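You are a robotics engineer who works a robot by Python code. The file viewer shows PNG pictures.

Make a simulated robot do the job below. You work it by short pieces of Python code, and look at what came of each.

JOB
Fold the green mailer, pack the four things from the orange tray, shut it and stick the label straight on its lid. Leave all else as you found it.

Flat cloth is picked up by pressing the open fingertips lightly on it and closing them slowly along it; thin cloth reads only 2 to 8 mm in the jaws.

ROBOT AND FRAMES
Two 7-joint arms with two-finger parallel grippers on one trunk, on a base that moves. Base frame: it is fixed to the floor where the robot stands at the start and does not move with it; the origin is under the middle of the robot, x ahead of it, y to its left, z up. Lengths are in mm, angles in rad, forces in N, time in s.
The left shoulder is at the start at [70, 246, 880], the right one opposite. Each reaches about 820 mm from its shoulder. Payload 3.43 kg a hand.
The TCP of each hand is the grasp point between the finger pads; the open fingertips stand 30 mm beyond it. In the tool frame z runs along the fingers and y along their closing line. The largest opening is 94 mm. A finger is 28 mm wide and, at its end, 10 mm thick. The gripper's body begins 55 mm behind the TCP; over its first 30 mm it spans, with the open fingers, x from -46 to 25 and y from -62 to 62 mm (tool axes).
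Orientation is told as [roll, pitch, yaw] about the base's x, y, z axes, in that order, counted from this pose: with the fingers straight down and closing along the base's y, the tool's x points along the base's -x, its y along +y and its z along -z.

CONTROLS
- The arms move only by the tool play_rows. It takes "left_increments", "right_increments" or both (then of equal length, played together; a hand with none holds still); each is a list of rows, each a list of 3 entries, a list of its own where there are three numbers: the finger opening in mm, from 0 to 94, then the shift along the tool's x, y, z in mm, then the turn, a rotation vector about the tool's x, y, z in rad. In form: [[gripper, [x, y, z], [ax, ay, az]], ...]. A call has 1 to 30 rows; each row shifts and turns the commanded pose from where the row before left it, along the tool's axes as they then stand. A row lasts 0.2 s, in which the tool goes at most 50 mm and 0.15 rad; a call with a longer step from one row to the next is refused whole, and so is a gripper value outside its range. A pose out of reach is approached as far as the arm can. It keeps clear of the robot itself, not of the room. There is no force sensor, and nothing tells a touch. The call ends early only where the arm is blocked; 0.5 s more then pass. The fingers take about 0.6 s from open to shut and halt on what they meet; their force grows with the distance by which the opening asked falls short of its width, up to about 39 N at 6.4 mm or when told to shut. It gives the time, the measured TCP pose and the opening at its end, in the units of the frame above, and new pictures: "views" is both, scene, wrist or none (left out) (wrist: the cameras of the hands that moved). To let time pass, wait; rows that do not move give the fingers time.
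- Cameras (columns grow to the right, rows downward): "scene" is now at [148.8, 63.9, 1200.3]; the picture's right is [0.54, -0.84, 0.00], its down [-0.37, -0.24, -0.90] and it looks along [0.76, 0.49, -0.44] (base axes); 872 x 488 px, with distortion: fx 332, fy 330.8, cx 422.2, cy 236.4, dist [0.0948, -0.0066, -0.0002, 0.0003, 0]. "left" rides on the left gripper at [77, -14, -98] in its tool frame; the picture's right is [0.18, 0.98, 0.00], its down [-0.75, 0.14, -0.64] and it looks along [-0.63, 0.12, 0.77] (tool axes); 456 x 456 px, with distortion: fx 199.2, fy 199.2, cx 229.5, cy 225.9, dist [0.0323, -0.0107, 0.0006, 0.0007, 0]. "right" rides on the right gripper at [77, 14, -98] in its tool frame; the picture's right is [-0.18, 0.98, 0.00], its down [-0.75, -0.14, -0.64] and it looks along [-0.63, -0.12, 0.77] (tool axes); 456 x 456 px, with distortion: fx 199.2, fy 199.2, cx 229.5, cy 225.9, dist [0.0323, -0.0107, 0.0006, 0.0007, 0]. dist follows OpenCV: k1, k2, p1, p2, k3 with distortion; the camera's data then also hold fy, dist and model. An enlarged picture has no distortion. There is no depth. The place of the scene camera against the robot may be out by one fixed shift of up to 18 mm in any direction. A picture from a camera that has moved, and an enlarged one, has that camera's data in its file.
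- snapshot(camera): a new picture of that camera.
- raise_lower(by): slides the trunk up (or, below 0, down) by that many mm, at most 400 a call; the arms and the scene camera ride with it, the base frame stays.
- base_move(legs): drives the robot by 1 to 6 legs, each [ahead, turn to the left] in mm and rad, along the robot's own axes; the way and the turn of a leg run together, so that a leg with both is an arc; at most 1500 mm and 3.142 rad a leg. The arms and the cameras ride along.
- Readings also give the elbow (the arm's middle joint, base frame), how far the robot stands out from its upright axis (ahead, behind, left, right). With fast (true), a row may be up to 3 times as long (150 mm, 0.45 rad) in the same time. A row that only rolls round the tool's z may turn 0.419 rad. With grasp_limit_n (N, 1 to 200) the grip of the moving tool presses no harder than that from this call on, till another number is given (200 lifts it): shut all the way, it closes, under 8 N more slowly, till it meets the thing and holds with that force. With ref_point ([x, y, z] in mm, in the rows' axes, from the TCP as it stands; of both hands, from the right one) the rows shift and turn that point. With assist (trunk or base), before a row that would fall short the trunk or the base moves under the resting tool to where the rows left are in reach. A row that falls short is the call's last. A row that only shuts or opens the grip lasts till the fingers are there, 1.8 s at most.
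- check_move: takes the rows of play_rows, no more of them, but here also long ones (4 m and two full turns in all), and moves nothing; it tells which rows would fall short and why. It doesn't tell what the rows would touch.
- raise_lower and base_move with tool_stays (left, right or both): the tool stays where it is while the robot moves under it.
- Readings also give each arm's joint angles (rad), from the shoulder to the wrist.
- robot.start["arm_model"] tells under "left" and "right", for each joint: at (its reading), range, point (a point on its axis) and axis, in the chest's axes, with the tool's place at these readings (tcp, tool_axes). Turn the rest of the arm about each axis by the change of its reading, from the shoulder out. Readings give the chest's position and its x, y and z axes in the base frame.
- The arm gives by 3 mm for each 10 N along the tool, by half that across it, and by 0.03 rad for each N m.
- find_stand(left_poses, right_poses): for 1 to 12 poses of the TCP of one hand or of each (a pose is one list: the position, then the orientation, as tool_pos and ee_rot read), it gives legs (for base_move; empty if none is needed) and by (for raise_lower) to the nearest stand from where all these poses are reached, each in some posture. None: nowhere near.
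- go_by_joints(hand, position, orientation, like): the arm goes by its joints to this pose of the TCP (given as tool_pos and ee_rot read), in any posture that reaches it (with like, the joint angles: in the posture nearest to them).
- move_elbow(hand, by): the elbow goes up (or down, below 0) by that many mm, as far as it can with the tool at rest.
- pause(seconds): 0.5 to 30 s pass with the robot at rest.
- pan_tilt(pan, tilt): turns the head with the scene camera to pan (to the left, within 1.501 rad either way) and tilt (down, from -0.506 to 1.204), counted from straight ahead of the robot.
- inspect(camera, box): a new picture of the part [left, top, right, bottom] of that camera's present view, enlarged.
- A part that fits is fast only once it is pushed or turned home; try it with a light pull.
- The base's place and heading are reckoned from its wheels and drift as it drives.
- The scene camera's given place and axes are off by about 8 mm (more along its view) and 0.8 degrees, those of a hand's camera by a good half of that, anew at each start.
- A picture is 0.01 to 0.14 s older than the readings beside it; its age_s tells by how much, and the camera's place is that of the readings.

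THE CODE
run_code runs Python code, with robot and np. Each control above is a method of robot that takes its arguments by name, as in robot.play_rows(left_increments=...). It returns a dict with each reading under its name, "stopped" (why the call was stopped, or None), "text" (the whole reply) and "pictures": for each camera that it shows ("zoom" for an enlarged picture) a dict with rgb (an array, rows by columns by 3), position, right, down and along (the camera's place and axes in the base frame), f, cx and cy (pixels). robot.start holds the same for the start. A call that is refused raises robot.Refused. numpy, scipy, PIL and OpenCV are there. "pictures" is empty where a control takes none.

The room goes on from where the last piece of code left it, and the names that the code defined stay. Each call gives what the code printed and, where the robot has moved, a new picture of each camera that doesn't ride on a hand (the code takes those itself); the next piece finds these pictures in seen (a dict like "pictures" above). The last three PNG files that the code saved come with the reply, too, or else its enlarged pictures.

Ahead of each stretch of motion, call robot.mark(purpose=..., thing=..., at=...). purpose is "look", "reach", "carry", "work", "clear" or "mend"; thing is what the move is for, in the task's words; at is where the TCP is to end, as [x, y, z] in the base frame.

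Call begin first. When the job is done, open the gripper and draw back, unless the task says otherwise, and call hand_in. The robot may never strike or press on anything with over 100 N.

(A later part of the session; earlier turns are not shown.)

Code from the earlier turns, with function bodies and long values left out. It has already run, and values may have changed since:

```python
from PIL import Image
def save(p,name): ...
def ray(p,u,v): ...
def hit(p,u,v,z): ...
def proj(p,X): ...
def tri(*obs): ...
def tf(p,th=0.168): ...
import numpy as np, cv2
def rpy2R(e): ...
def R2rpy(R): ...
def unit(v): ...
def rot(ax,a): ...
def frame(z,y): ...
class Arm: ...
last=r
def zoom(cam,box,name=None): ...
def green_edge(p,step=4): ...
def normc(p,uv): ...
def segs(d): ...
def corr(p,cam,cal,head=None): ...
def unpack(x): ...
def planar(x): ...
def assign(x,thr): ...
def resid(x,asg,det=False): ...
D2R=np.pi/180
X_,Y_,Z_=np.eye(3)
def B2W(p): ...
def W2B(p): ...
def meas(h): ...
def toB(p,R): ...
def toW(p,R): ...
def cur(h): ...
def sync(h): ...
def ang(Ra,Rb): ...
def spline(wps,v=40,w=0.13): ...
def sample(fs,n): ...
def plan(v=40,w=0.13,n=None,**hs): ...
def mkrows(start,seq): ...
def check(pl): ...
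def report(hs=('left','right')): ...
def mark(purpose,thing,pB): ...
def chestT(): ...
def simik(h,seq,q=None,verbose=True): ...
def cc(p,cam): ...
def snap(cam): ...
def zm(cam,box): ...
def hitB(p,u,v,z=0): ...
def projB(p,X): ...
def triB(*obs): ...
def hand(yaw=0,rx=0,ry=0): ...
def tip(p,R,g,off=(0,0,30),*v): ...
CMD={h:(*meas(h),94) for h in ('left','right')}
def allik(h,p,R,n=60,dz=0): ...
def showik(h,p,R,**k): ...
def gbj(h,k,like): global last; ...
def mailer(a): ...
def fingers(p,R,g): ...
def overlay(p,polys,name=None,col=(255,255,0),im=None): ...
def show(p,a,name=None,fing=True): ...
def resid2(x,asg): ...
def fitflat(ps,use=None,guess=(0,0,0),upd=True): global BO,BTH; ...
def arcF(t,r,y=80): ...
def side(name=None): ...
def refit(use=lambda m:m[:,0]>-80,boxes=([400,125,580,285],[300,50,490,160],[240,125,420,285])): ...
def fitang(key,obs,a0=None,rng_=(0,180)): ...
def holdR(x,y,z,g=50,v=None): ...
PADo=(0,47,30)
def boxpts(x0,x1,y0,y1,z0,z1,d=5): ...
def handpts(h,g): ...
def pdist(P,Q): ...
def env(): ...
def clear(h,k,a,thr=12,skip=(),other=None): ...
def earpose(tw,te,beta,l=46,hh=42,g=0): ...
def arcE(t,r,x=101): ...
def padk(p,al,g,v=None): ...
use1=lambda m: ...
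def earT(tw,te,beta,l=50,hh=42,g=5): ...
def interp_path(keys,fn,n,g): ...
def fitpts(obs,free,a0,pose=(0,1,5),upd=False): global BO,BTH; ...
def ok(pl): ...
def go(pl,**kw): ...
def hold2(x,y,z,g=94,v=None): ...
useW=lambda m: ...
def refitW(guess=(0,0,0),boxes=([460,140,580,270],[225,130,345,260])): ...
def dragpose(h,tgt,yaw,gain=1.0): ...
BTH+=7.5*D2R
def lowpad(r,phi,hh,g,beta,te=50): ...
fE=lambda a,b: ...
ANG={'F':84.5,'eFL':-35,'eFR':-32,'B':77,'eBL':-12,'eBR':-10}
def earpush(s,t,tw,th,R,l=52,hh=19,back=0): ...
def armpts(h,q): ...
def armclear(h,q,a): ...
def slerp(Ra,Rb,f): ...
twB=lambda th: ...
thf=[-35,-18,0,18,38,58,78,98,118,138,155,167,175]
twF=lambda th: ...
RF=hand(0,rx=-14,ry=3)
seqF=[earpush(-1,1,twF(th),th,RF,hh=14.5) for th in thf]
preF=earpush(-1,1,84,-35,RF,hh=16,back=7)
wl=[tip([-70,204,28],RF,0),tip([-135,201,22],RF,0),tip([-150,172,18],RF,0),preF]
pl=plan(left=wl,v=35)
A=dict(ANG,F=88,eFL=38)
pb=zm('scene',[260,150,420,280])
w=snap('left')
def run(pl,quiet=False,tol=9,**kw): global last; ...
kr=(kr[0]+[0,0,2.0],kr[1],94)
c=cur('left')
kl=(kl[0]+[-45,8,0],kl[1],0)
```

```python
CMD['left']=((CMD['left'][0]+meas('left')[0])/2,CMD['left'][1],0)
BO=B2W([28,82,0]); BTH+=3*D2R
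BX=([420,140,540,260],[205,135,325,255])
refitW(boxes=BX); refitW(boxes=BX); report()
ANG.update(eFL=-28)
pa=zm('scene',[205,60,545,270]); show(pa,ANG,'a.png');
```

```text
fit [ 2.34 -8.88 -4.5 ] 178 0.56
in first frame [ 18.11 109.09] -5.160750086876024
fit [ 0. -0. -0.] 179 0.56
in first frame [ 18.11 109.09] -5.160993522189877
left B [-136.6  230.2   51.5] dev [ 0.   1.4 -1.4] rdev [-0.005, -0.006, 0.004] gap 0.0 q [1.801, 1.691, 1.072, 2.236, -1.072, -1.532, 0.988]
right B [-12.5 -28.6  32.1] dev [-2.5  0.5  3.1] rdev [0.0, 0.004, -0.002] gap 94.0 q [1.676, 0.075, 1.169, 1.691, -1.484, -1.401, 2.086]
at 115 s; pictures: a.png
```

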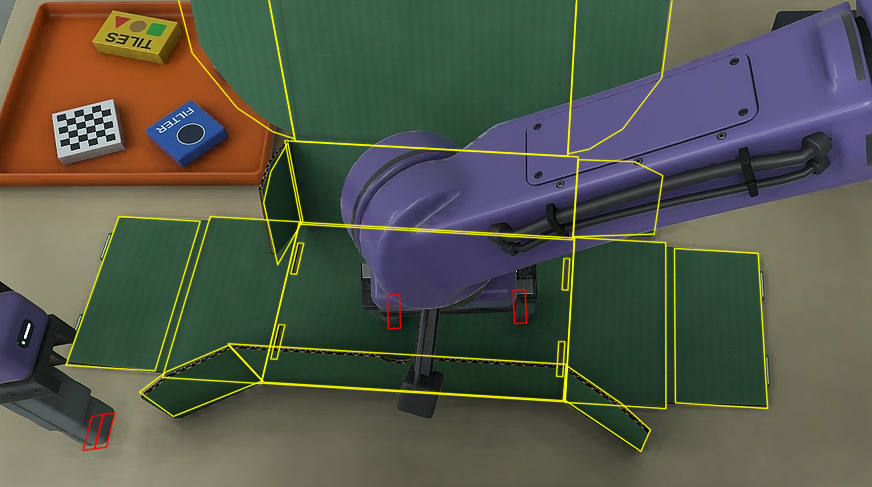

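```python
RF=hand(0,rx=-12,ry=3); RF2=hand(0,rx=-30,ry=3)
thf=[-28,-14,0,18,38,58,78,98,118,138,155,167,175]
seqF=[earpush(-1,1,twF(th),th,slerp(RF,RF2,(th-40)/120),hh=np.interp(th,[0,175],[14.5,17])) for th in thf]
preF=earpush(-1,1,84,-28,RF,hh=16,back=8)
cr=cur('right'); kr=(cr[0]+[-1.5,0,-2.5],cr[1],94)
pl=plan(left=[tip([-148,185,20],RF,0),preF],right=[kr],v=30)
print([clear('left',k,ANG,thr=8) for k in pl['left']]); Q=simik('left',pl['left']+seqF); print(max(q[3] for q in Q))
cl=[clear('left',k,dict(ANG,F=twF(th),eFL=th),thr=8,skip=('f/eFL',),other=kr) for th,k in zip(thf,seqF)]; print(cl)
mark('reach','front left ear of the green mailer',preF[0])
go(pl)
mark('work','front left ear of the green mailer',seqF[-1][0])
go({'left':seqF[:5]})
A=dict(ANG,F=88,eFL=38)
pb=zm('scene',[220,130,380,260]); show(pb,A,'b.png');
w=snap('left'); Image.fromarray(np.hstack([w['rgb'],show(w,A)])).save('c.png')
```

```text
[[], [], ['f+/table 8']]
left maxerr 0.001 maxstep 0.10 q [ 1.66  1.19  1.14  2.05 -0.91 -1.12  0.86] elbowB [-293.  385.  319.]
2.3444625311152474
[[], [], [], [], [], [], [], [], [], [], [], [], ['f+/F 3', 'f-/F 4']]
t 116.9
left B [-140.1  150.8   37.1] dev [ 1.7 -0.3 -0.1] rdev [-0.002, -0.003, 0.003] gap 0.0 q [1.768, 1.471, 1.035, 2.346, -1.199, -1.422, 1.168]
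right B [-12.7 -28.6  31.9] dev [-1.2  0.5  5.4] rdev [-0.0, -0.004, -0.003] gap 94.0 q [1.682, 0.075, 1.171, 1.698, -1.482, -1.407, 2.093]
t 118.4
left B [-61.9 180.9  43.5] dev [ 2.   0.4 -0. ] rdev [0.001, 0.001, 0.003] gap 0.0 q [1.77, 1.297, 1.091, 2.042, -1.033, -1.429, 1.009]
right B [-12.7 -28.6  31.9] dev [-1.2  0.5  5.4] rdev [-0.0, -0.004, -0.003] gap 94.0 q [1.686, 0.075, 1.175, 1.7, -1.477, -1.408, 2.093]
at 118 s; pictures: scene, b.png, c.png
```

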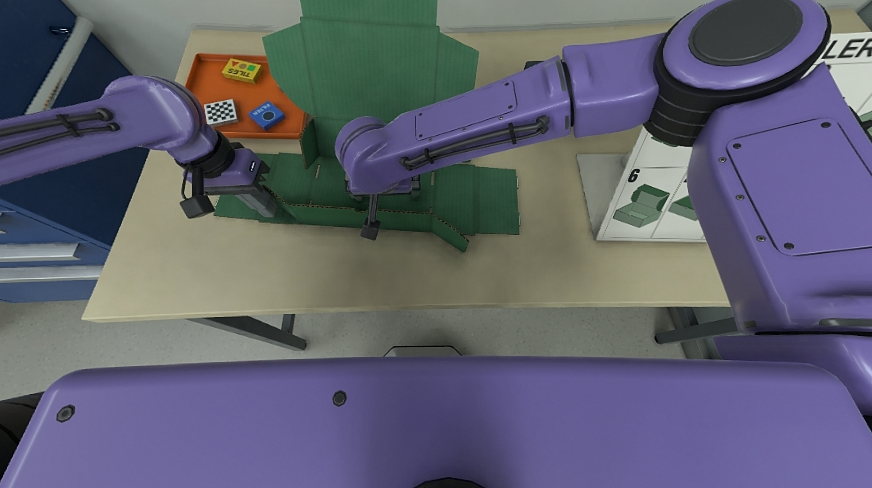

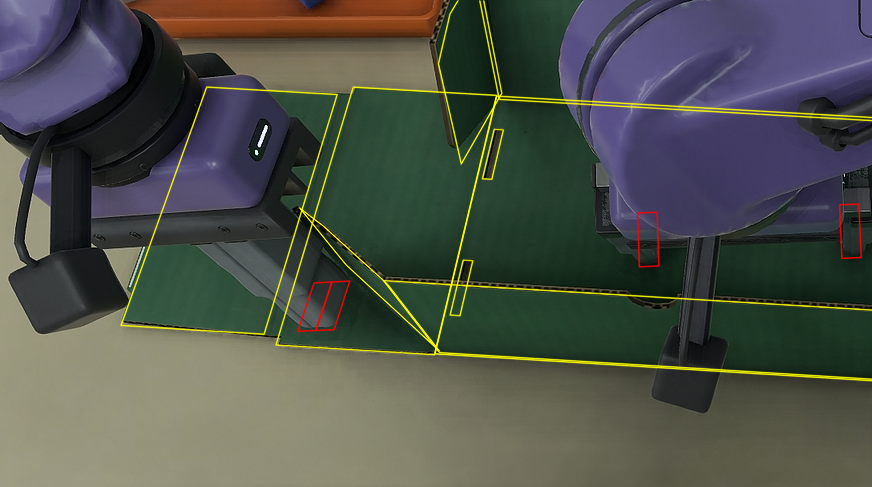

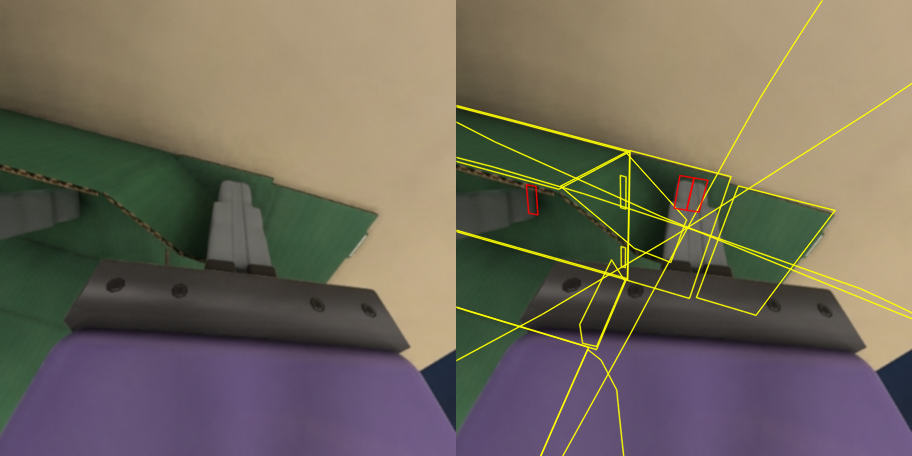

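```python
go({'left':seqF[5:]+[seqF[-1]]})
A=dict(ANG,F=78,eFL=174)
w0=zm('left',[100,60,340,300]); im0=show(w0,A)
ret=[earpush(-1,1,np.interp(th,[70,120,175],[82,80,78]),th,slerp(RF,RF2,(th-40)/120),hh=17) for th in (160,140,118,96,74)]
ret.append((ret[-1][0]+[5,28,4],hand(0,rx=-10),0))
mark('clear','front left ear of the green mailer',ret[-1][0])
go({'left':ret})
A=dict(ANG,F=78,eFL=88,eBL=86)
pb=zm('scene',[240,100,400,240]); show(pb,A,'b.png');
w=snap('left'); Image.fromarray(np.hstack([im0,w['rgb']])).save('c.png')
```

```text
t 120.7
left B [-57.1  84.8  44.7] dev [ 4.8  0.8 -0.5] rdev [0.001, -0.006, 0.004] gap 0.0 q [1.641, 1.194, 1.168, 2.051, -0.92, -1.122, 0.869]
right B [-12.8 -28.5  31.9] dev [-1.4  0.6  5.4] rdev [-0.001, -0.002, -0.001] gap 94.0 q [1.682, 0.075, 1.171, 1.698, -1.482, -1.405, 2.091]
t 122.9
left B [-26.4 187.6  55.5] dev [3.5 1.  1.1] rdev [-0.002, -0.001, -0.0] gap 0.0 q [1.792, 1.23, 1.1, 1.96, -1.044, -1.419, 0.998]
right B [-12.9 -28.5  31.9] dev [-1.5  0.6  5.4] rdev [0.0, -0.003, 0.0] gap 94.0 q [1.689, 0.073, 1.168, 1.7, -1.477, -1.4, 2.091]
at 123 s; pictures: scene, b.png, c.png
```

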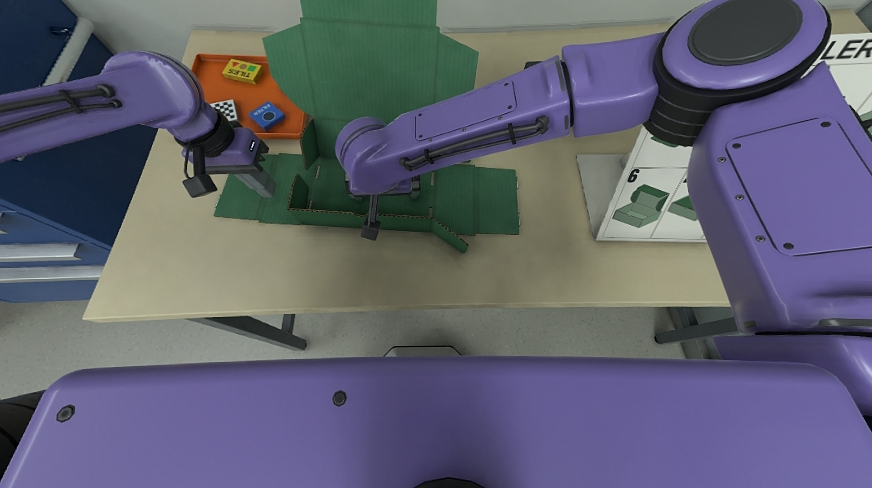

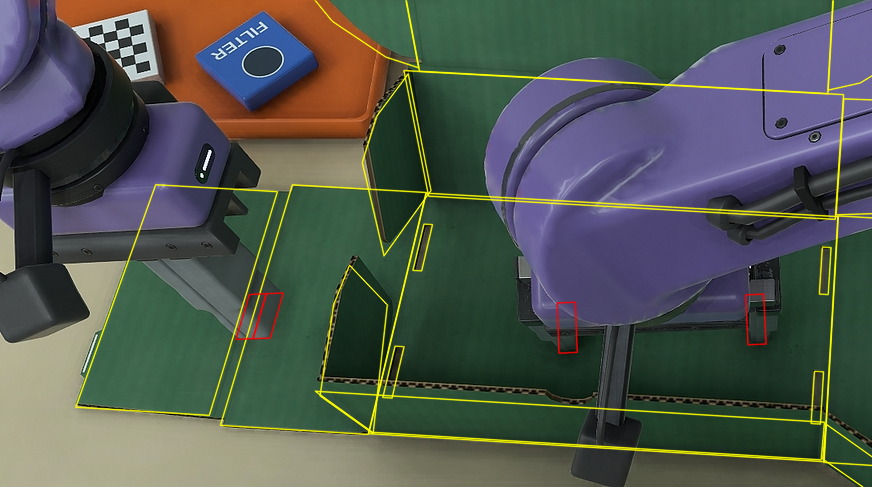

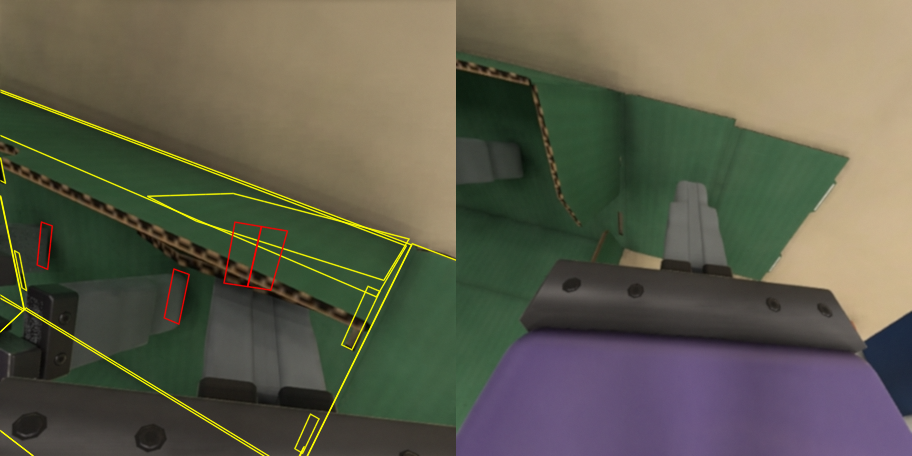

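```python
CMD['left']=(CMD['left'][0]+rot(Z_,BTH)@[2.5,0.5,0],CMD['left'][1],0)
refitW(boxes=BX)
pb=zm('scene',[270,90,370,180]); save(pb,'a.png')
w=zm('left',[80,130,260,310]); save(w,'b.png')
```

```text
fit [0.18 0.4  0.01] 137 0.51
in first frame [ 18.33 109.47] -5.156663190971026
at 123 s; pictures: a.png, b.png
```

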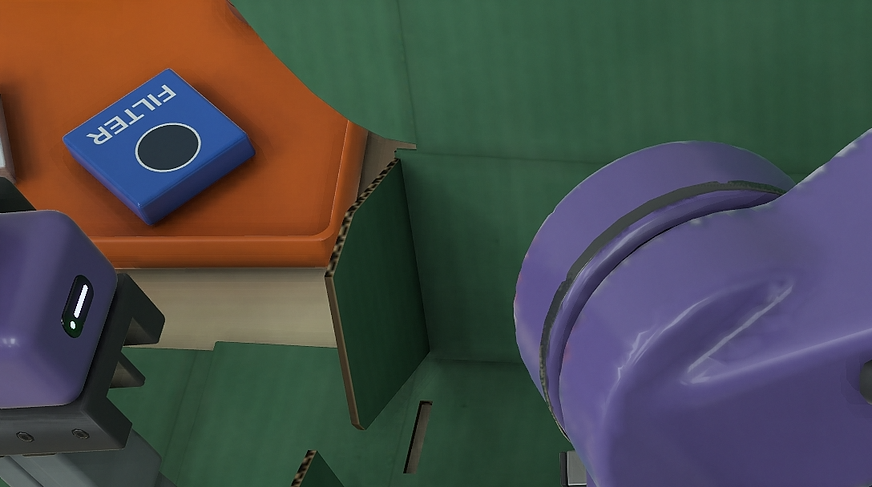

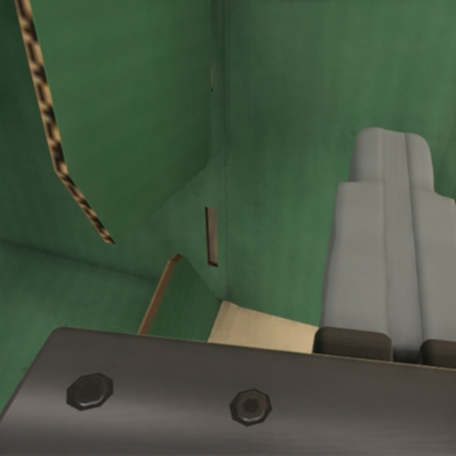

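```python
obs=[(pb,'eBL',1,(401,161)),(pb,'eBL',2,(356,206)),(pb,'eBL',3,(333,274)),(pb,'eBL',4,(364,428)),(pb,'eFL',3,(315,451)),(pb,'base',2,(430,352)),(w,'eFL',2,(54,167)),(w,'eFL',3,(108,243)),(w,'eBL',4,(173,257))]
M,a,t=fitpts(obs,['B','eBL','F','eFL'],dict(ANG,eFL=88),pose=())
ANG.update({k:float(a[k]) for k in('B','eBL','F','eFL')}); print(M['eBL'])
RP=hand(0,rx=-8,ry=-12)
def earTop(tw): return mailer(dict(ANG,B=tw))['eBL'][2]+[0,1.2,0]
def pressk(tw,dz=0): return tip(earTop(tw)+[-6,0,1.2+dz],RP,0)
wl=[tip([5,160,92],RP,0),pressk(ANG['B'],10),pressk(ANG['B'],0)]
pl=plan(left=wl,v=35); arc=[pressk(tw,-1) for tw in (73,80,86,89.5)]
print([clear('left',k,ANG,thr=6,other=cur('right')) for k in pl['left']],[clear('left',k,dict(ANG,B=tw),thr=10,skip=('f/eBL',),other=cur('right')) for k,tw in zip(arc,(73,80,86,89.5))])
print(ok({'left':pl['left']+arc}))
```

```text
pose [0. 0. 0. 0. 0. 0.] {'B': 60.4, 'eBL': 89.0, 'F': 83.3, 'eFL': 89.2} res [1.8 0.4 1.  0.7 2.4 3.6 3.2 4.  1.4]
[[ 80.46 118.     1.12]
 [115.29 118.    62.53]
 [ 73.46 118.82  83.03]
 [ 44.8  119.28  84.58]
 [ 17.66 119.28  36.73]]
[[], [], [], [], ['f+/eBL 1', 'f-/eBL 1']] [[], [], [], []]
True
at 123 s; pictures: scene
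```

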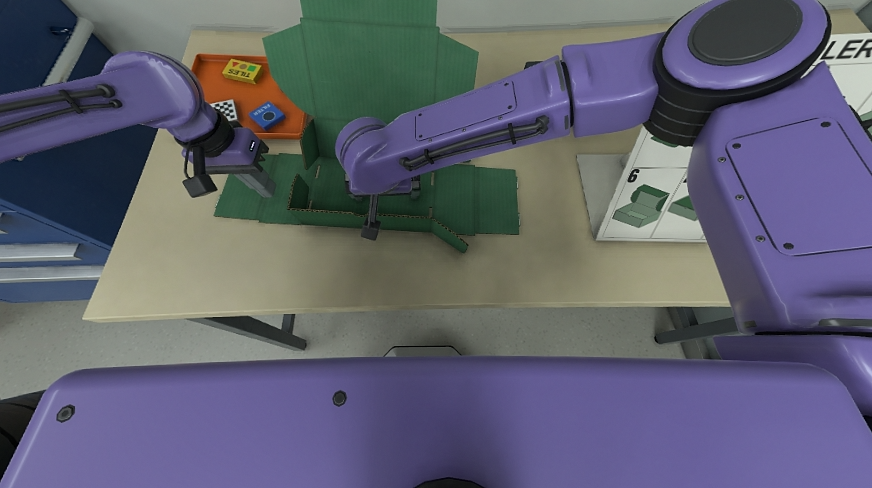

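```python
mark('work','back wall of the green mailer',arc[-1][0])
arc=[pressk(tw,-1) for tw in (66,73,80,86,90,90,90)]
go({'left':pl['left']+arc})
pb0=zm('scene',[250,60,410,200]); show(pb0,dict(ANG,B=89),'a.png')
RE=hand(0,rx=-3.2)
wl=[pressk(82,2),pressk(74,10),tip([25,200,85],slerp(RP,RE,0.5),50),tip([0,287,30],RE,94,PADo)]
pl=plan(left=wl,v=35); print([clear('left',k,dict(ANG,B=75),thr=6,other=cur('right')) for k in pl['left']])
mark('reach','left side wall of the green mailer',wl[-1][0])
go(pl)
pb=zm('scene',[250,60,410,200]); show(pb,dict(ANG,B=75),'b.png')
w=snap('left'); Image.fromarray(show(w,dict(ANG,B=75))).resize((912,912),Image.LANCZOS).save('c.png')
```

```text
t 125.4
left B [ 19.7 123.   99.6] dev [-0.6 -1.1  1. ] rdev [-0.0, -0.005, 0.001] gap 0.0 q [1.813, 1.075, 1.194, 2.002, -1.225, -1.335, 1.239]
right B [-13.1 -29.   33.3] dev [-1.5  0.4  6.8] rdev [0.002, -0.005, -0.0] gap 94.0 q [1.684, 0.073, 1.169, 1.698, -1.484, -1.401, 2.091]
[[], [], [], [], [], []]
t 127.2
left B [ -2.2 241.8  64.2] dev [-2.2  0.1  1.6] rdev [-0.001, -0.001, 0.004] gap 94.0 q [1.82, 1.208, 1.1, 1.827, -1.044, -1.536, 0.958]
right B [-13.  -29.   33.3] dev [-1.4  0.5  6.8] rdev [0.0, -0.001, 0.0] gap 94.0 q [1.686, 0.073, 1.171, 1.7, -1.478, -1.403, 2.091]
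at 127 s; pictures: scene, a.png, b.png, c.png
```

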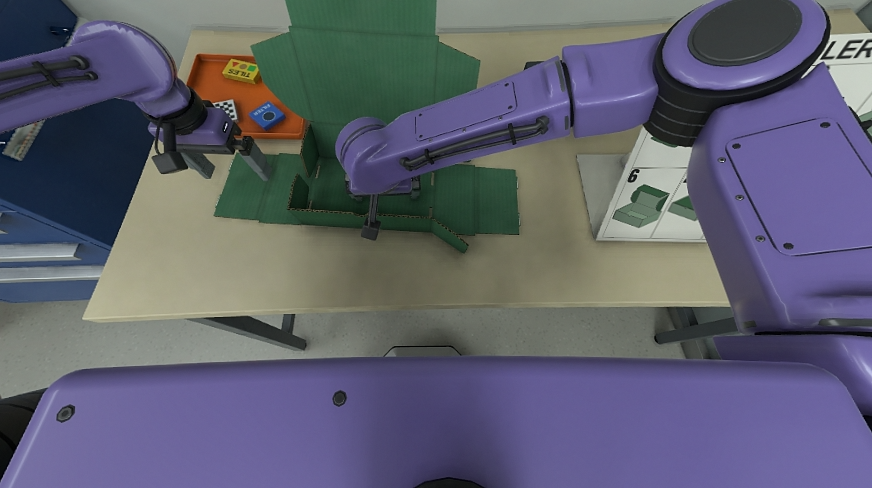

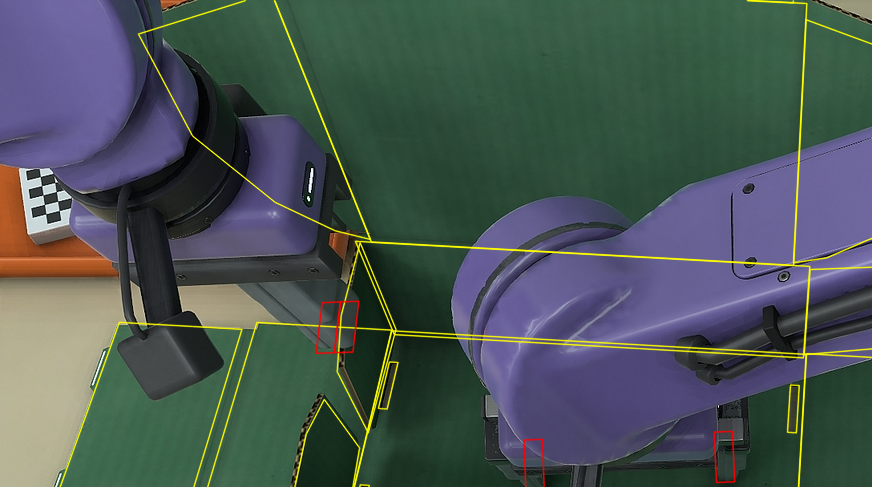

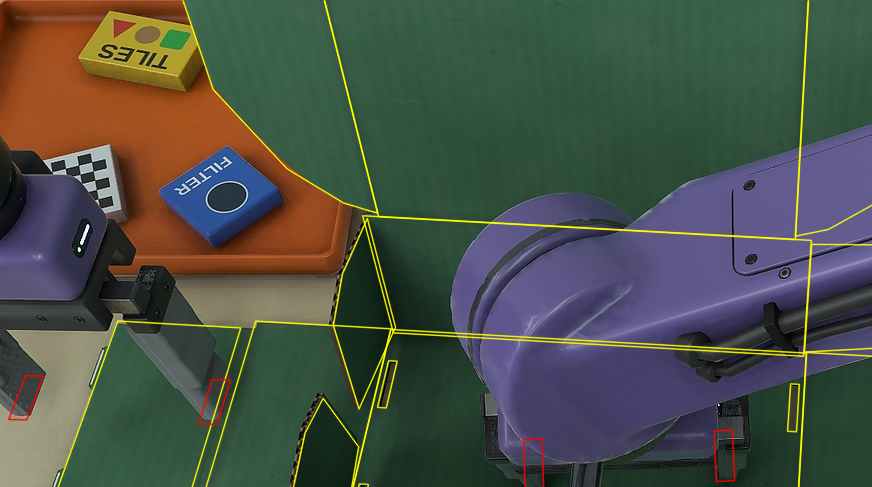

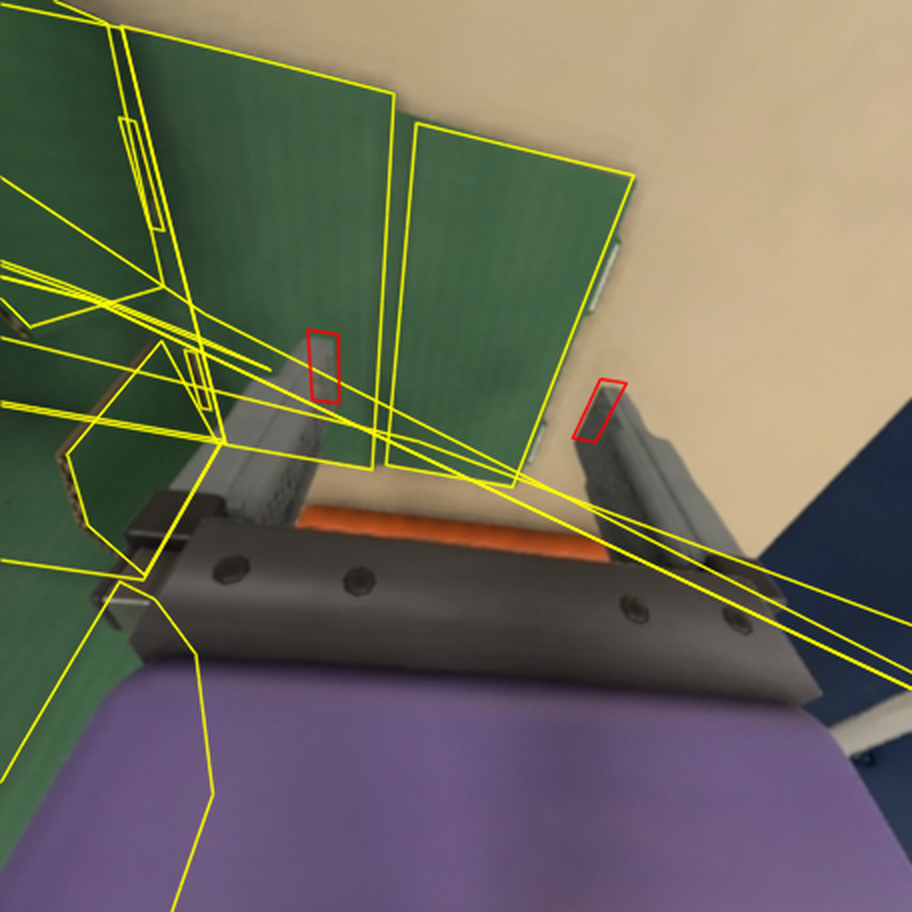

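```python
ANG.update(B=75)
def arcW(t,r,s=1,x=0): return np.array([x,s*(208+r*np.cos(t*D2R)),-2.5+r*np.sin(t*D2R)])
pl=plan(left=[tip([1,285,6],RE,94,PADo),tip([1,284.5,-4.6],RE,94,PADo,6),tip([1,276.5,-4.4],RE,94,PADo,4)],v=20); go(pl)
s0=zm('left',[250,150,350,250])
mark('work','left side wall of the green mailer',tip(arcW(60,68),RE,94,PADo)[0])
go({'left':[tip(arcW(t,r,1,1),RE,94,PADo) for t,r in ((2,68.3),(5,68),(10,67.7),(17,67.5),(25,67.5),(34,67.7),(43,68),(52,68.5),(60,69))]})
s1=zm('left',[200,60,380,240]); Image.fromarray(np.hstack([s0['rgb'],show(s1,dict(ANG,rL=60))])).save('a.png')
p=zm('scene',[190,120,350,240]); show(p,dict(ANG,rL=60),'b.png');
```

```text
t 128.6
left B [  0.2 236.3  28.7] dev [-0.8  5.   0.5] rdev [0.019, -0.003, 0.003] gap 94.0 q [1.7, 1.166, 1.129, 1.801, -1.143, -1.452, 0.962]
right B [-13.  -29.   33.3] dev [-1.4  0.5  6.8] rdev [0.0, -0.002, 0.0] gap 94.0 q [1.681, 0.073, 1.166, 1.696, -1.487, -1.398, 2.091]
t 130.8
left B [ -0.3 199.5  89.2] dev [-1.3  2.3 -0.7] rdev [0.011, -0.003, 0.002] gap 94.0 q [1.852, 1.14, 1.14, 1.885, -1.0, -1.6, 1.108]
right B [-13.1 -29.6  33.3] dev [-1.4 -0.1  6.8] rdev [0.0, -0.003, -0.003] gap 94.0 q [1.689, 0.077, 1.173, 1.703, -1.477, -1.407, 2.093]
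at 131 s; pictures: scene, a.png, b.png
```

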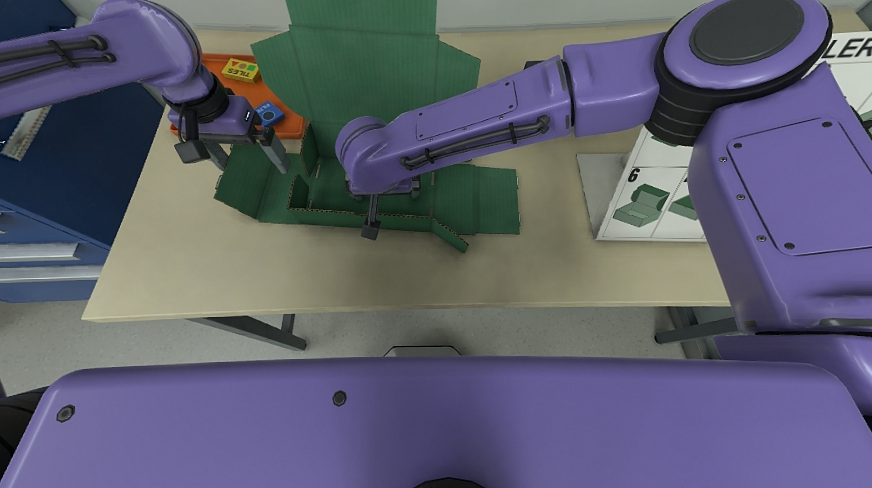

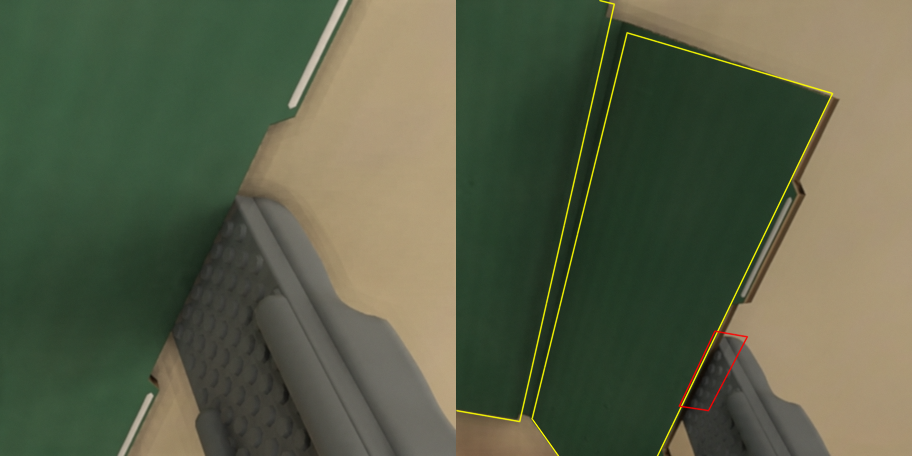

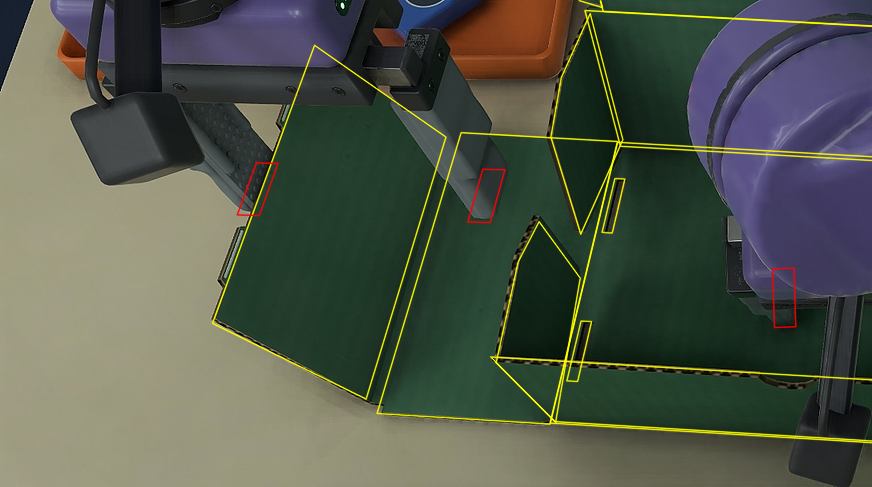

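```python
RV=hand(0,rx=-8)
wl=[tip([1,253,60],RE,94,PADo,14),tip([1,262,58],slerp(RE,RV,0.5),45),tip([1,291,52],RV,0),tip([1,296,9],RV,0)]
mark('reach','left side wall of the green mailer',wl[-1][0])
pl=plan(left=wl,v=22); print([clear('left',k,dict(ANG,rL=25),thr=5) for k in pl['left']])
go({'left':pl['left'][:-2]},quiet=True)
s1=zm('left',[150,40,370,260]); p=zm('scene',[180,120,340,240])
Image.fromarray(np.hstack([s1['rgb'],show(s1,dict(ANG,rL=22))])).save('a.png'); show(p,dict(ANG,rL=22),'b.png'); report()
```

```text
[[], [], [], [], [], [], []]
left B [ -0.5 294.3  80.5] dev [-1.5 -1.  -1. ] rdev [0.001, -0.002, -0.0] gap 0.0 q [1.848, 1.297, 1.117, 1.712, -0.913, -1.59, 0.761]
right B [-13.1 -29.6  33.3] dev [-1.4 -0.1  6.8] rdev [0.0, -0.003, -0.003] gap 94.0 q [1.689, 0.075, 1.173, 1.702, -1.477, -1.407, 2.093]
at 132 s; pictures: scene, a.png, b.png
```

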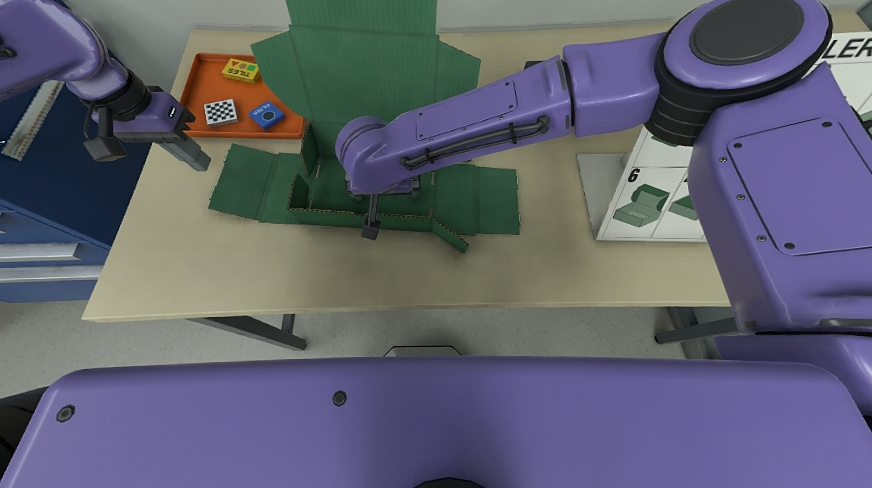

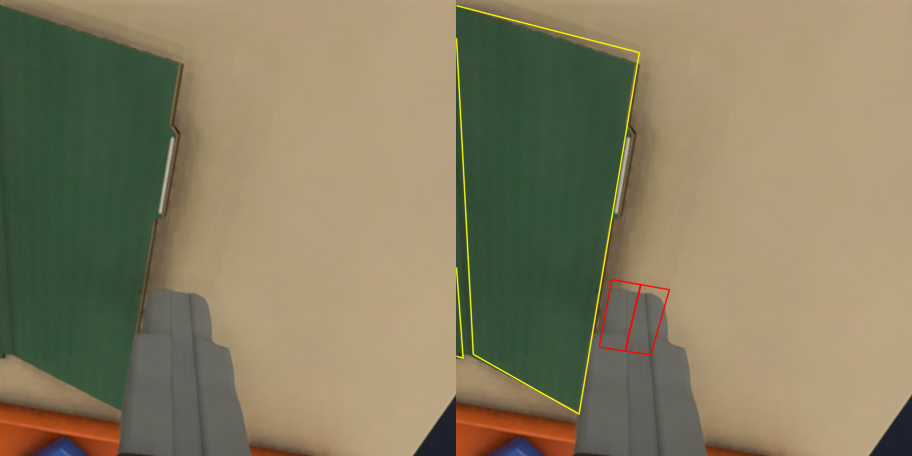

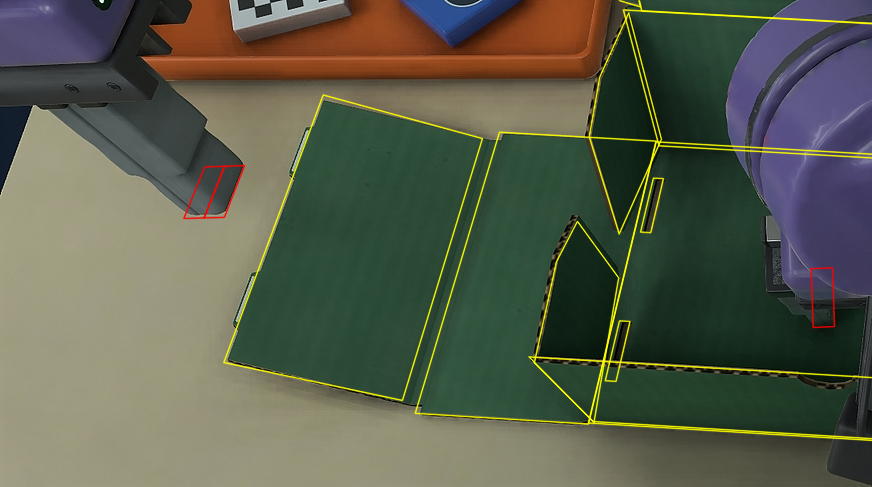

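```python
def wing(to,tr,s=1):
    to,tr=to*D2R,tr*D2R; d=lambda a:np.array([0,s*np.cos(a),np.sin(a)])
    c2=np.array([0,121.5*s,-1.2])+79*d(to)+7.5*d(to+tr/2); nout=np.array([0,s*np.sin(to+tr),-np.cos(to+tr)])
    return c2+1.2*nout,d(to+tr)
def wingpush(to,tr,lean,s=1,dep=17,x=1,back=0):
    c2,d=wing(to,tr,s); R=hand(0,rx=-lean*s); E=c2+72.4*d+[x,s*back,0]
    P=E-dep*(d if to+tr>90-lean else -R[:,2])
    return tip(P,R,0,(0,-s*10,30))
WP=[(0,19,12),(3,33,12),(10,46,12),(22,58,12),(36,67,12),(50,74,11),(63,79,9),(74,83,6),(83,85,3),(89,87,0)]
seqW=[wingpush(*k) for k in WP]
pre=wingpush(0,19,12,back=6)
for k,s_ in zip(WP,seqW): print(k,s_[0].round(0),clear('left',s_,dict(ANG,oL=k[0],rL=k[1]),thr=8,skip=('f/iL',),other=cur('right')))
pl=plan(left=[tip([1,295,28],RV,0),pre],v=20); print([clear('left',k,dict(ANG,rL=19),thr=5) for k in pl['left']]); print(ok({'left':pl['left']+seqW}))
```

```text
(0, 19, 12) [  1. 289.  33.] ['f+/table 4', 'f-/table 7']
(3, 33, 12) [  1. 279.  58.] []
(10, 46, 12) [  1. 260.  87.] []
(22, 58, 12) [  1. 226. 116.] []
(36, 67, 12) [  1. 193. 134.] []
(50, 74, 11) [  1. 158. 141.] []
(63, 79, 9) [  1. 127. 140.] []
(74, 83, 6) [  1. 103. 133.] []
(83, 85, 3) [  1.  84. 125.] []
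(89, 87, 0) [  1.  73. 118.] ['otherhand 13']
[[], [], ['f+/table 4']]
True
at 132 s; pictures: scene
```

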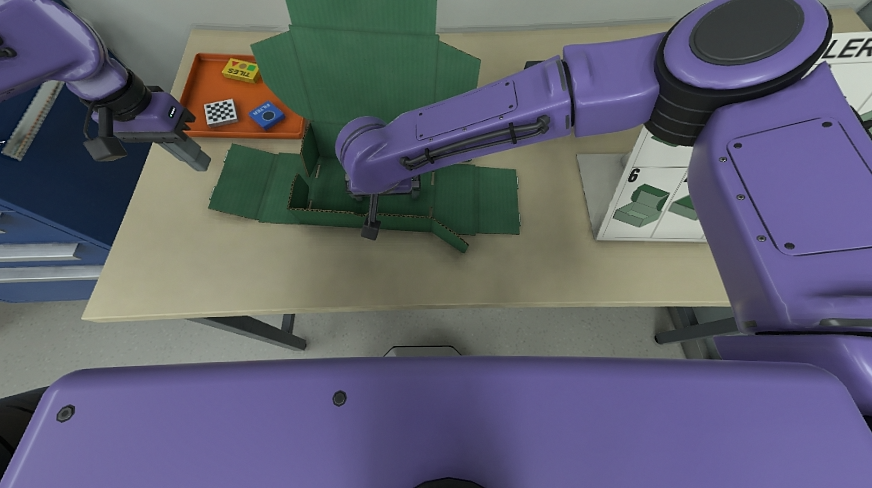

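```python
wr=[hold2(-2,-31,10,94,9),hold2(-3,-60,10),hold2(-3,-60,-1.0,94,8)]
WP=[(0,19,12),(3,33,12),(10,46,12),(22,58,12),(36,67,12),(50,74,11),(63,79,9),(74,83,7),(83,85,5),(89,86,3)]
seqW=[wingpush(*k) for k in WP]
pl=plan(left=[tip([1,295,28],RV,0),pre],right=wr,v=20)
print(clear('left',seqW[-1],dict(ANG,oL=89,rL=86),thr=15,skip=('f/iL',),other=wr[-1]),clear('right',wr[-1],dict(ANG,oL=90,rL=90),thr=25,skip=('f/base',)))
mark('reach','left side wall of the green mailer',pre[0])
go(pl)
mark('work','left side wall of the green mailer',seqW[-1][0])
go({'left':[seqW[0]]+[wingpush(1,26,12)]+seqW[1:6]})
A=dict(ANG,oL=50,rL=74)
s1=snap('left'); p=zm('scene',[200,90,380,240])
Image.fromarray(np.hstack([s1['rgb'],show(s1,A)])).save('a.png'); show(p,A,'b.png');
```

```text
['otherhand 39'] ['f+/table -3', 'f-/table -3', 'f-/oR 3', 'cam/F 16']
t 134.0
left B [ -0.2 295.3  33.5] dev [-1.2  0.1  0.4] rdev [0.002, -0.004, 0.002] gap 0.0 q [1.71, 1.276, 1.127, 1.642, -0.929, -1.429, 0.616]
right B [-13.1 -58.9  33.8] dev [0.1 1.1 6.6] rdev [0.0, -0.01, 0.006] gap 93.9 q [1.716, 0.141, 1.143, 1.784, -1.48, -1.428, 2.225]
t 136.0
left B [  1.  159.6 139.1] dev [ 0.   1.4 -1.9] rdev [0.003, -0.002, 0.003] gap 0.0 q [1.888, 1.124, 1.211, 1.895, -0.831, -1.609, 1.119]
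right B [-13.1 -58.9  33.8] dev [0.1 1.1 6.6] rdev [0.0, -0.01, 0.004] gap 93.9 q [1.709, 0.14, 1.136, 1.778, -1.491, -1.422, 2.227]
at 136 s; pictures: scene, a.png, b.png
```

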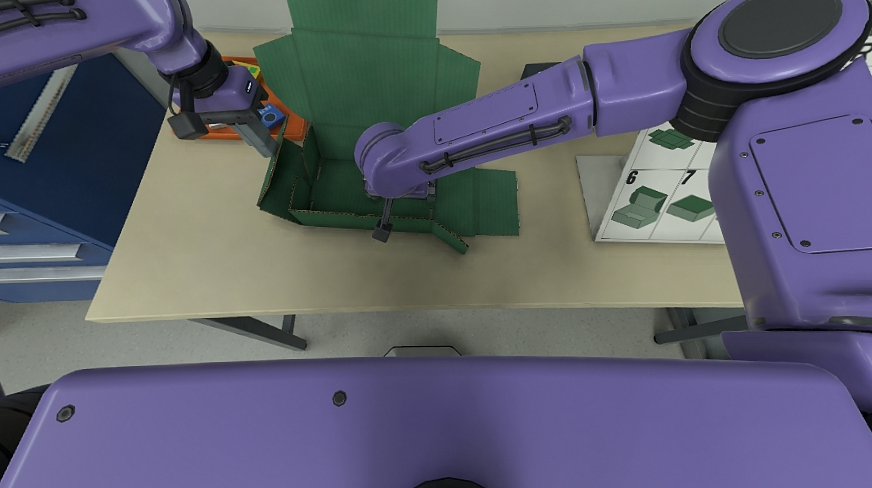

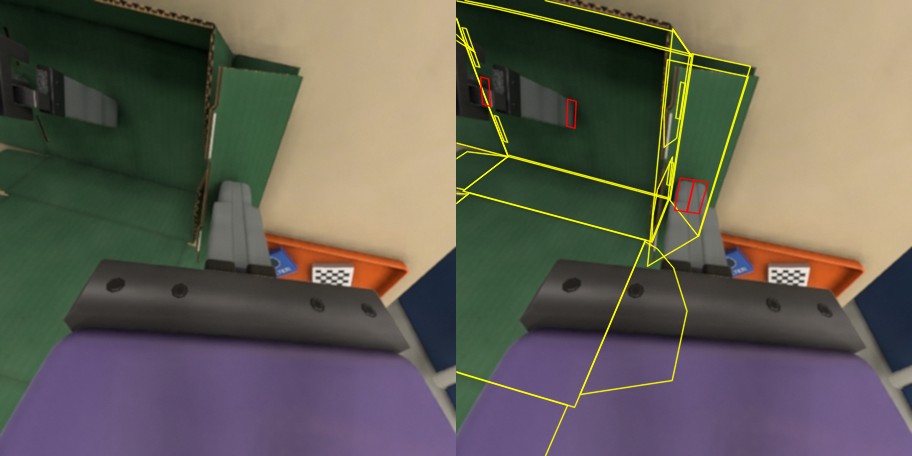

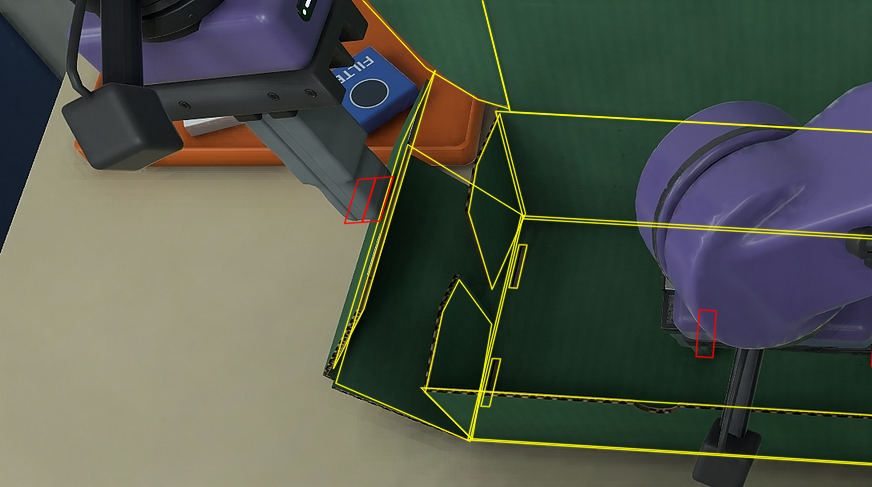

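```python
go({'left':seqW[6:]+[seqW[-1]]})
A=dict(ANG,oL=89,rL=86)
s1=snap('left'); p=zm('scene',[240,110,420,245])
Image.fromarray(np.hstack([s1['rgb'],show(s1,A)])).save('a.png'); show(p,A,'b.png'); save(p,'c.png')
```

```text
t 137.4
left B [  1.   73.8 117.9] dev [ 0.  -0.5 -1. ] rdev [-0.004, -0.002, 0.005] gap 0.0 q [1.901, 0.846, 1.166, 1.923, -0.925, -1.56, 1.396]
right B [-13.1 -58.9  33.8] dev [0.1 1.1 6.6] rdev [0.0, -0.01, 0.004] gap 93.9 q [1.716, 0.141, 1.141, 1.784, -1.482, -1.426, 2.225]
at 137 s; pictures: scene, a.png, b.png, c.png
```

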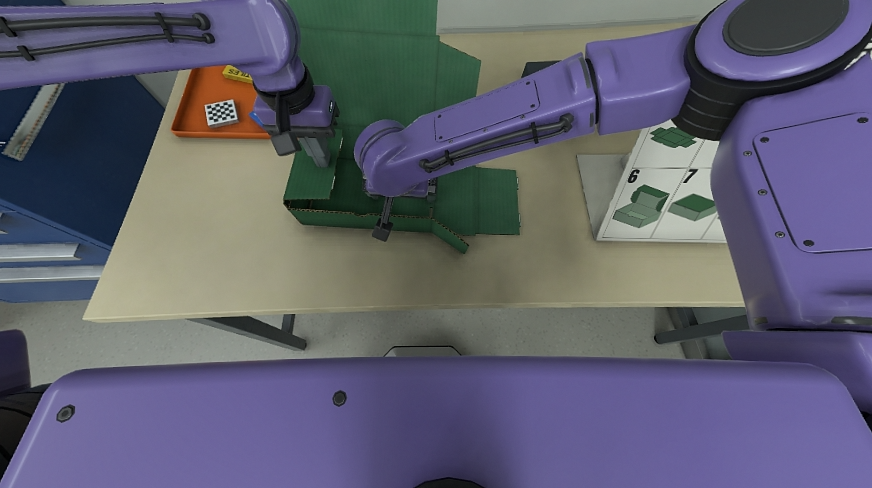

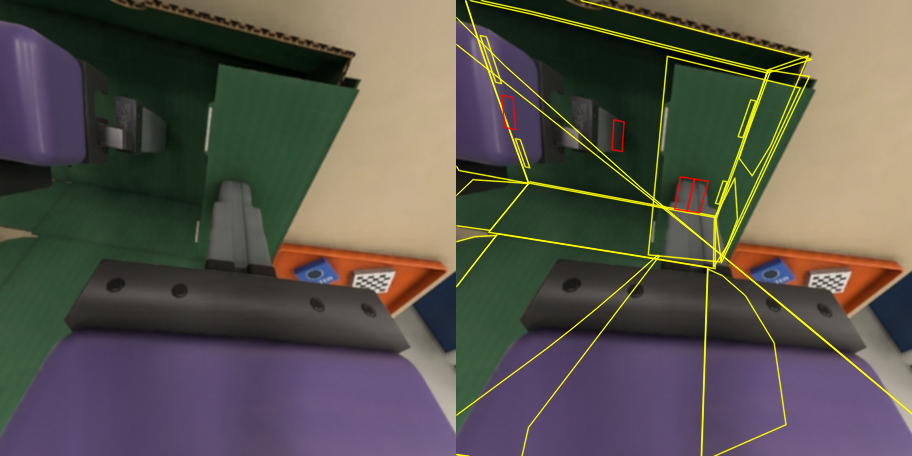

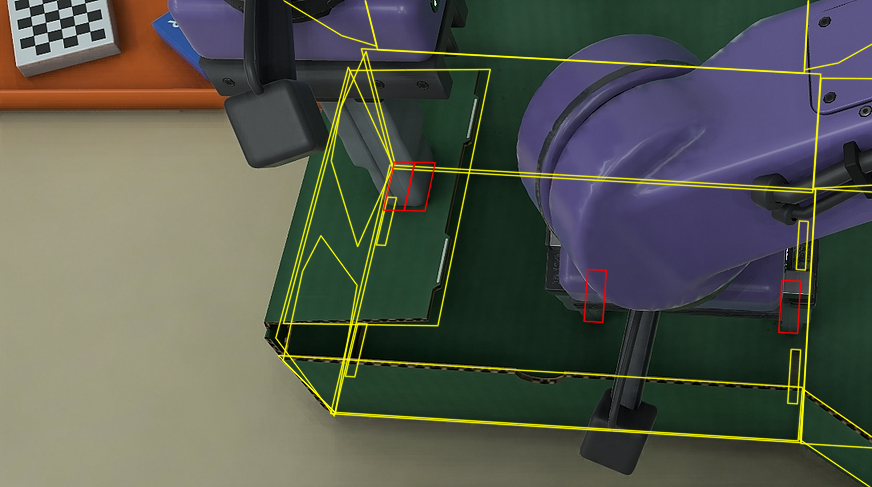

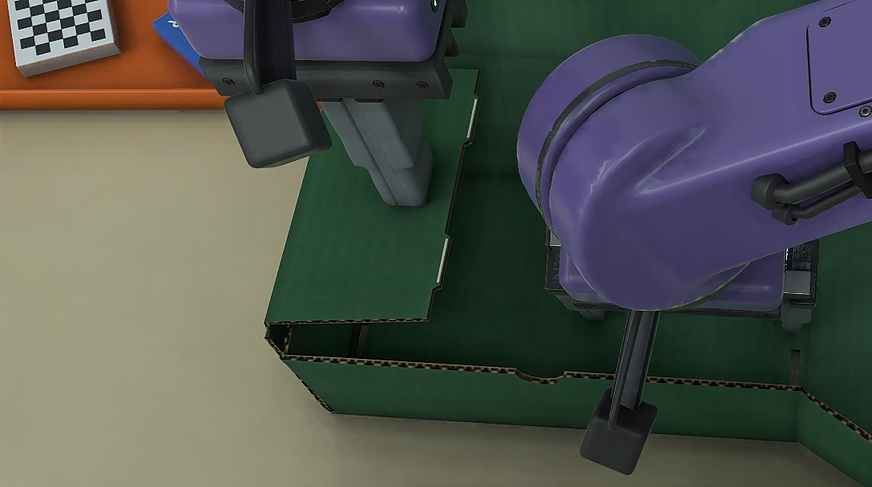

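```python
def strad(yin,yout,z,s=1,x=1,lean=0):
    return tip([x,s*(yin+yout)/2,z],hand(0,rx=-lean*s),yout-yin)
p,R=toB(*meas('left')); print(p+R[:,2]*30)
seq=[strad(69,69,88.5,lean=2),strad(67,78,88,lean=1),strad(66.5,93,88),strad(66.5,108,88),strad(66.5,123,88),strad(66.5,136,87)]
seq=[(k[0],k[1],min(94,k[2])) for k in seq]
seq2=[strad(67,137,78),strad(70,135,66),strad(75,133,55),strad(80,131,48)]
mark('work','left side wall of the green mailer',seq2[-1][0])
go({'left':seq})
s0=snap('left')
go({'left':seq2})
A=dict(ANG,oL=88,rL=135)
s1=snap('left'); p=zm('scene',[240,110,420,245])
Image.fromarray(np.hstack([s0['rgb'],show(s1,A)])).save('a.png'); show(p,A,'b.png');
```

```text
[ 1.07 72.14 87.91]
t 139.0
left B [ -1.1 100.1 115.9] dev [-2.1 -1.1 -1.1] rdev [-0.005, -0.001, 0.002] gap 69.9 q [1.902, 0.892, 1.152, 1.93, -0.946, -1.613, 1.386]
right B [-13.1 -58.9  33.8] dev [0.1 1.1 6.6] rdev [0.0, -0.01, 0.004] gap 93.9 q [1.712, 0.141, 1.14, 1.78, -1.487, -1.424, 2.225]
CHECK stopped in row 4 (left hand): the arm was blocked; the commanded pose is now the measured one ['stopped in row 4 (left hand): the arm was blocked; the commanded pose is now the measured one']
left B [  3.1  98.8 113.2] dev [ 2.1 -6.7 35.2] rdev [-0.016, -0.001, 0.005] gap 51.2 q [1.92, 0.88, 1.124, 1.918, -0.942, -1.578, 1.363]
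right B [-13.9 -58.3  33.1] dev [-0.6  1.7  5.9] rdev [-0.001, -0.012, 0.007] gap 93.9 q [1.717, 0.14, 1.138, 1.785, -1.487, -1.424, 2.229]
Traceback (most recent call last):
  File "code84", line 11, in <module>
    go({'left':seq2})
    ~~^^^^^^^^^^^^^^^
  File "code49", line 13, in go
    if not run(pl,**kw): raise RuntimeError('stopped')
                         ^^^^^^^^^^^^^^^^^^^^^^^^^^^^^
RuntimeError: stopped
at 140 s; pictures: scene
```

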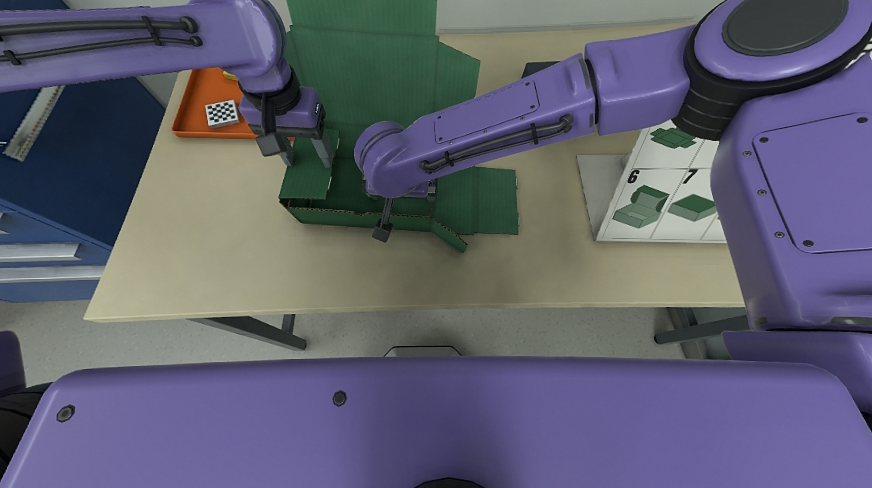

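```python
sync('left'); CMD['left']=(*CMD['left'][:2],51); print(last['text'][:300])
s1=snap('left'); p=zm('scene',[240,110,420,245]); A=dict(ANG,oL=79,rL=100)
Image.fromarray(np.hstack([s0['rgb'],show(s1,A)])).save('a.png'); show(p,A,'b.png')
z1=zm('left',[160,40,400,280]); save(z1,'c.png')
```

```text
t: 140.2
left_tool_pos: [730.2, 639.3, 976.3]
left_ee_rot: [-0.016, -0.001, 0.074]
left_finger_gap: 51.2
left_joint angles: [1.92, 0.88, 1.124, 1.918, -0.942, -1.578, 1.363]
left_elbow: [487.4, 860.8, 1238.2]
right_tool_pos: [724.1, 481.4, 896.2]
right_ee_rot: [-0.001, -0.361, 0.077]
right_finger_ga
at 141 s; pictures: a.png, b.png, c.png
```

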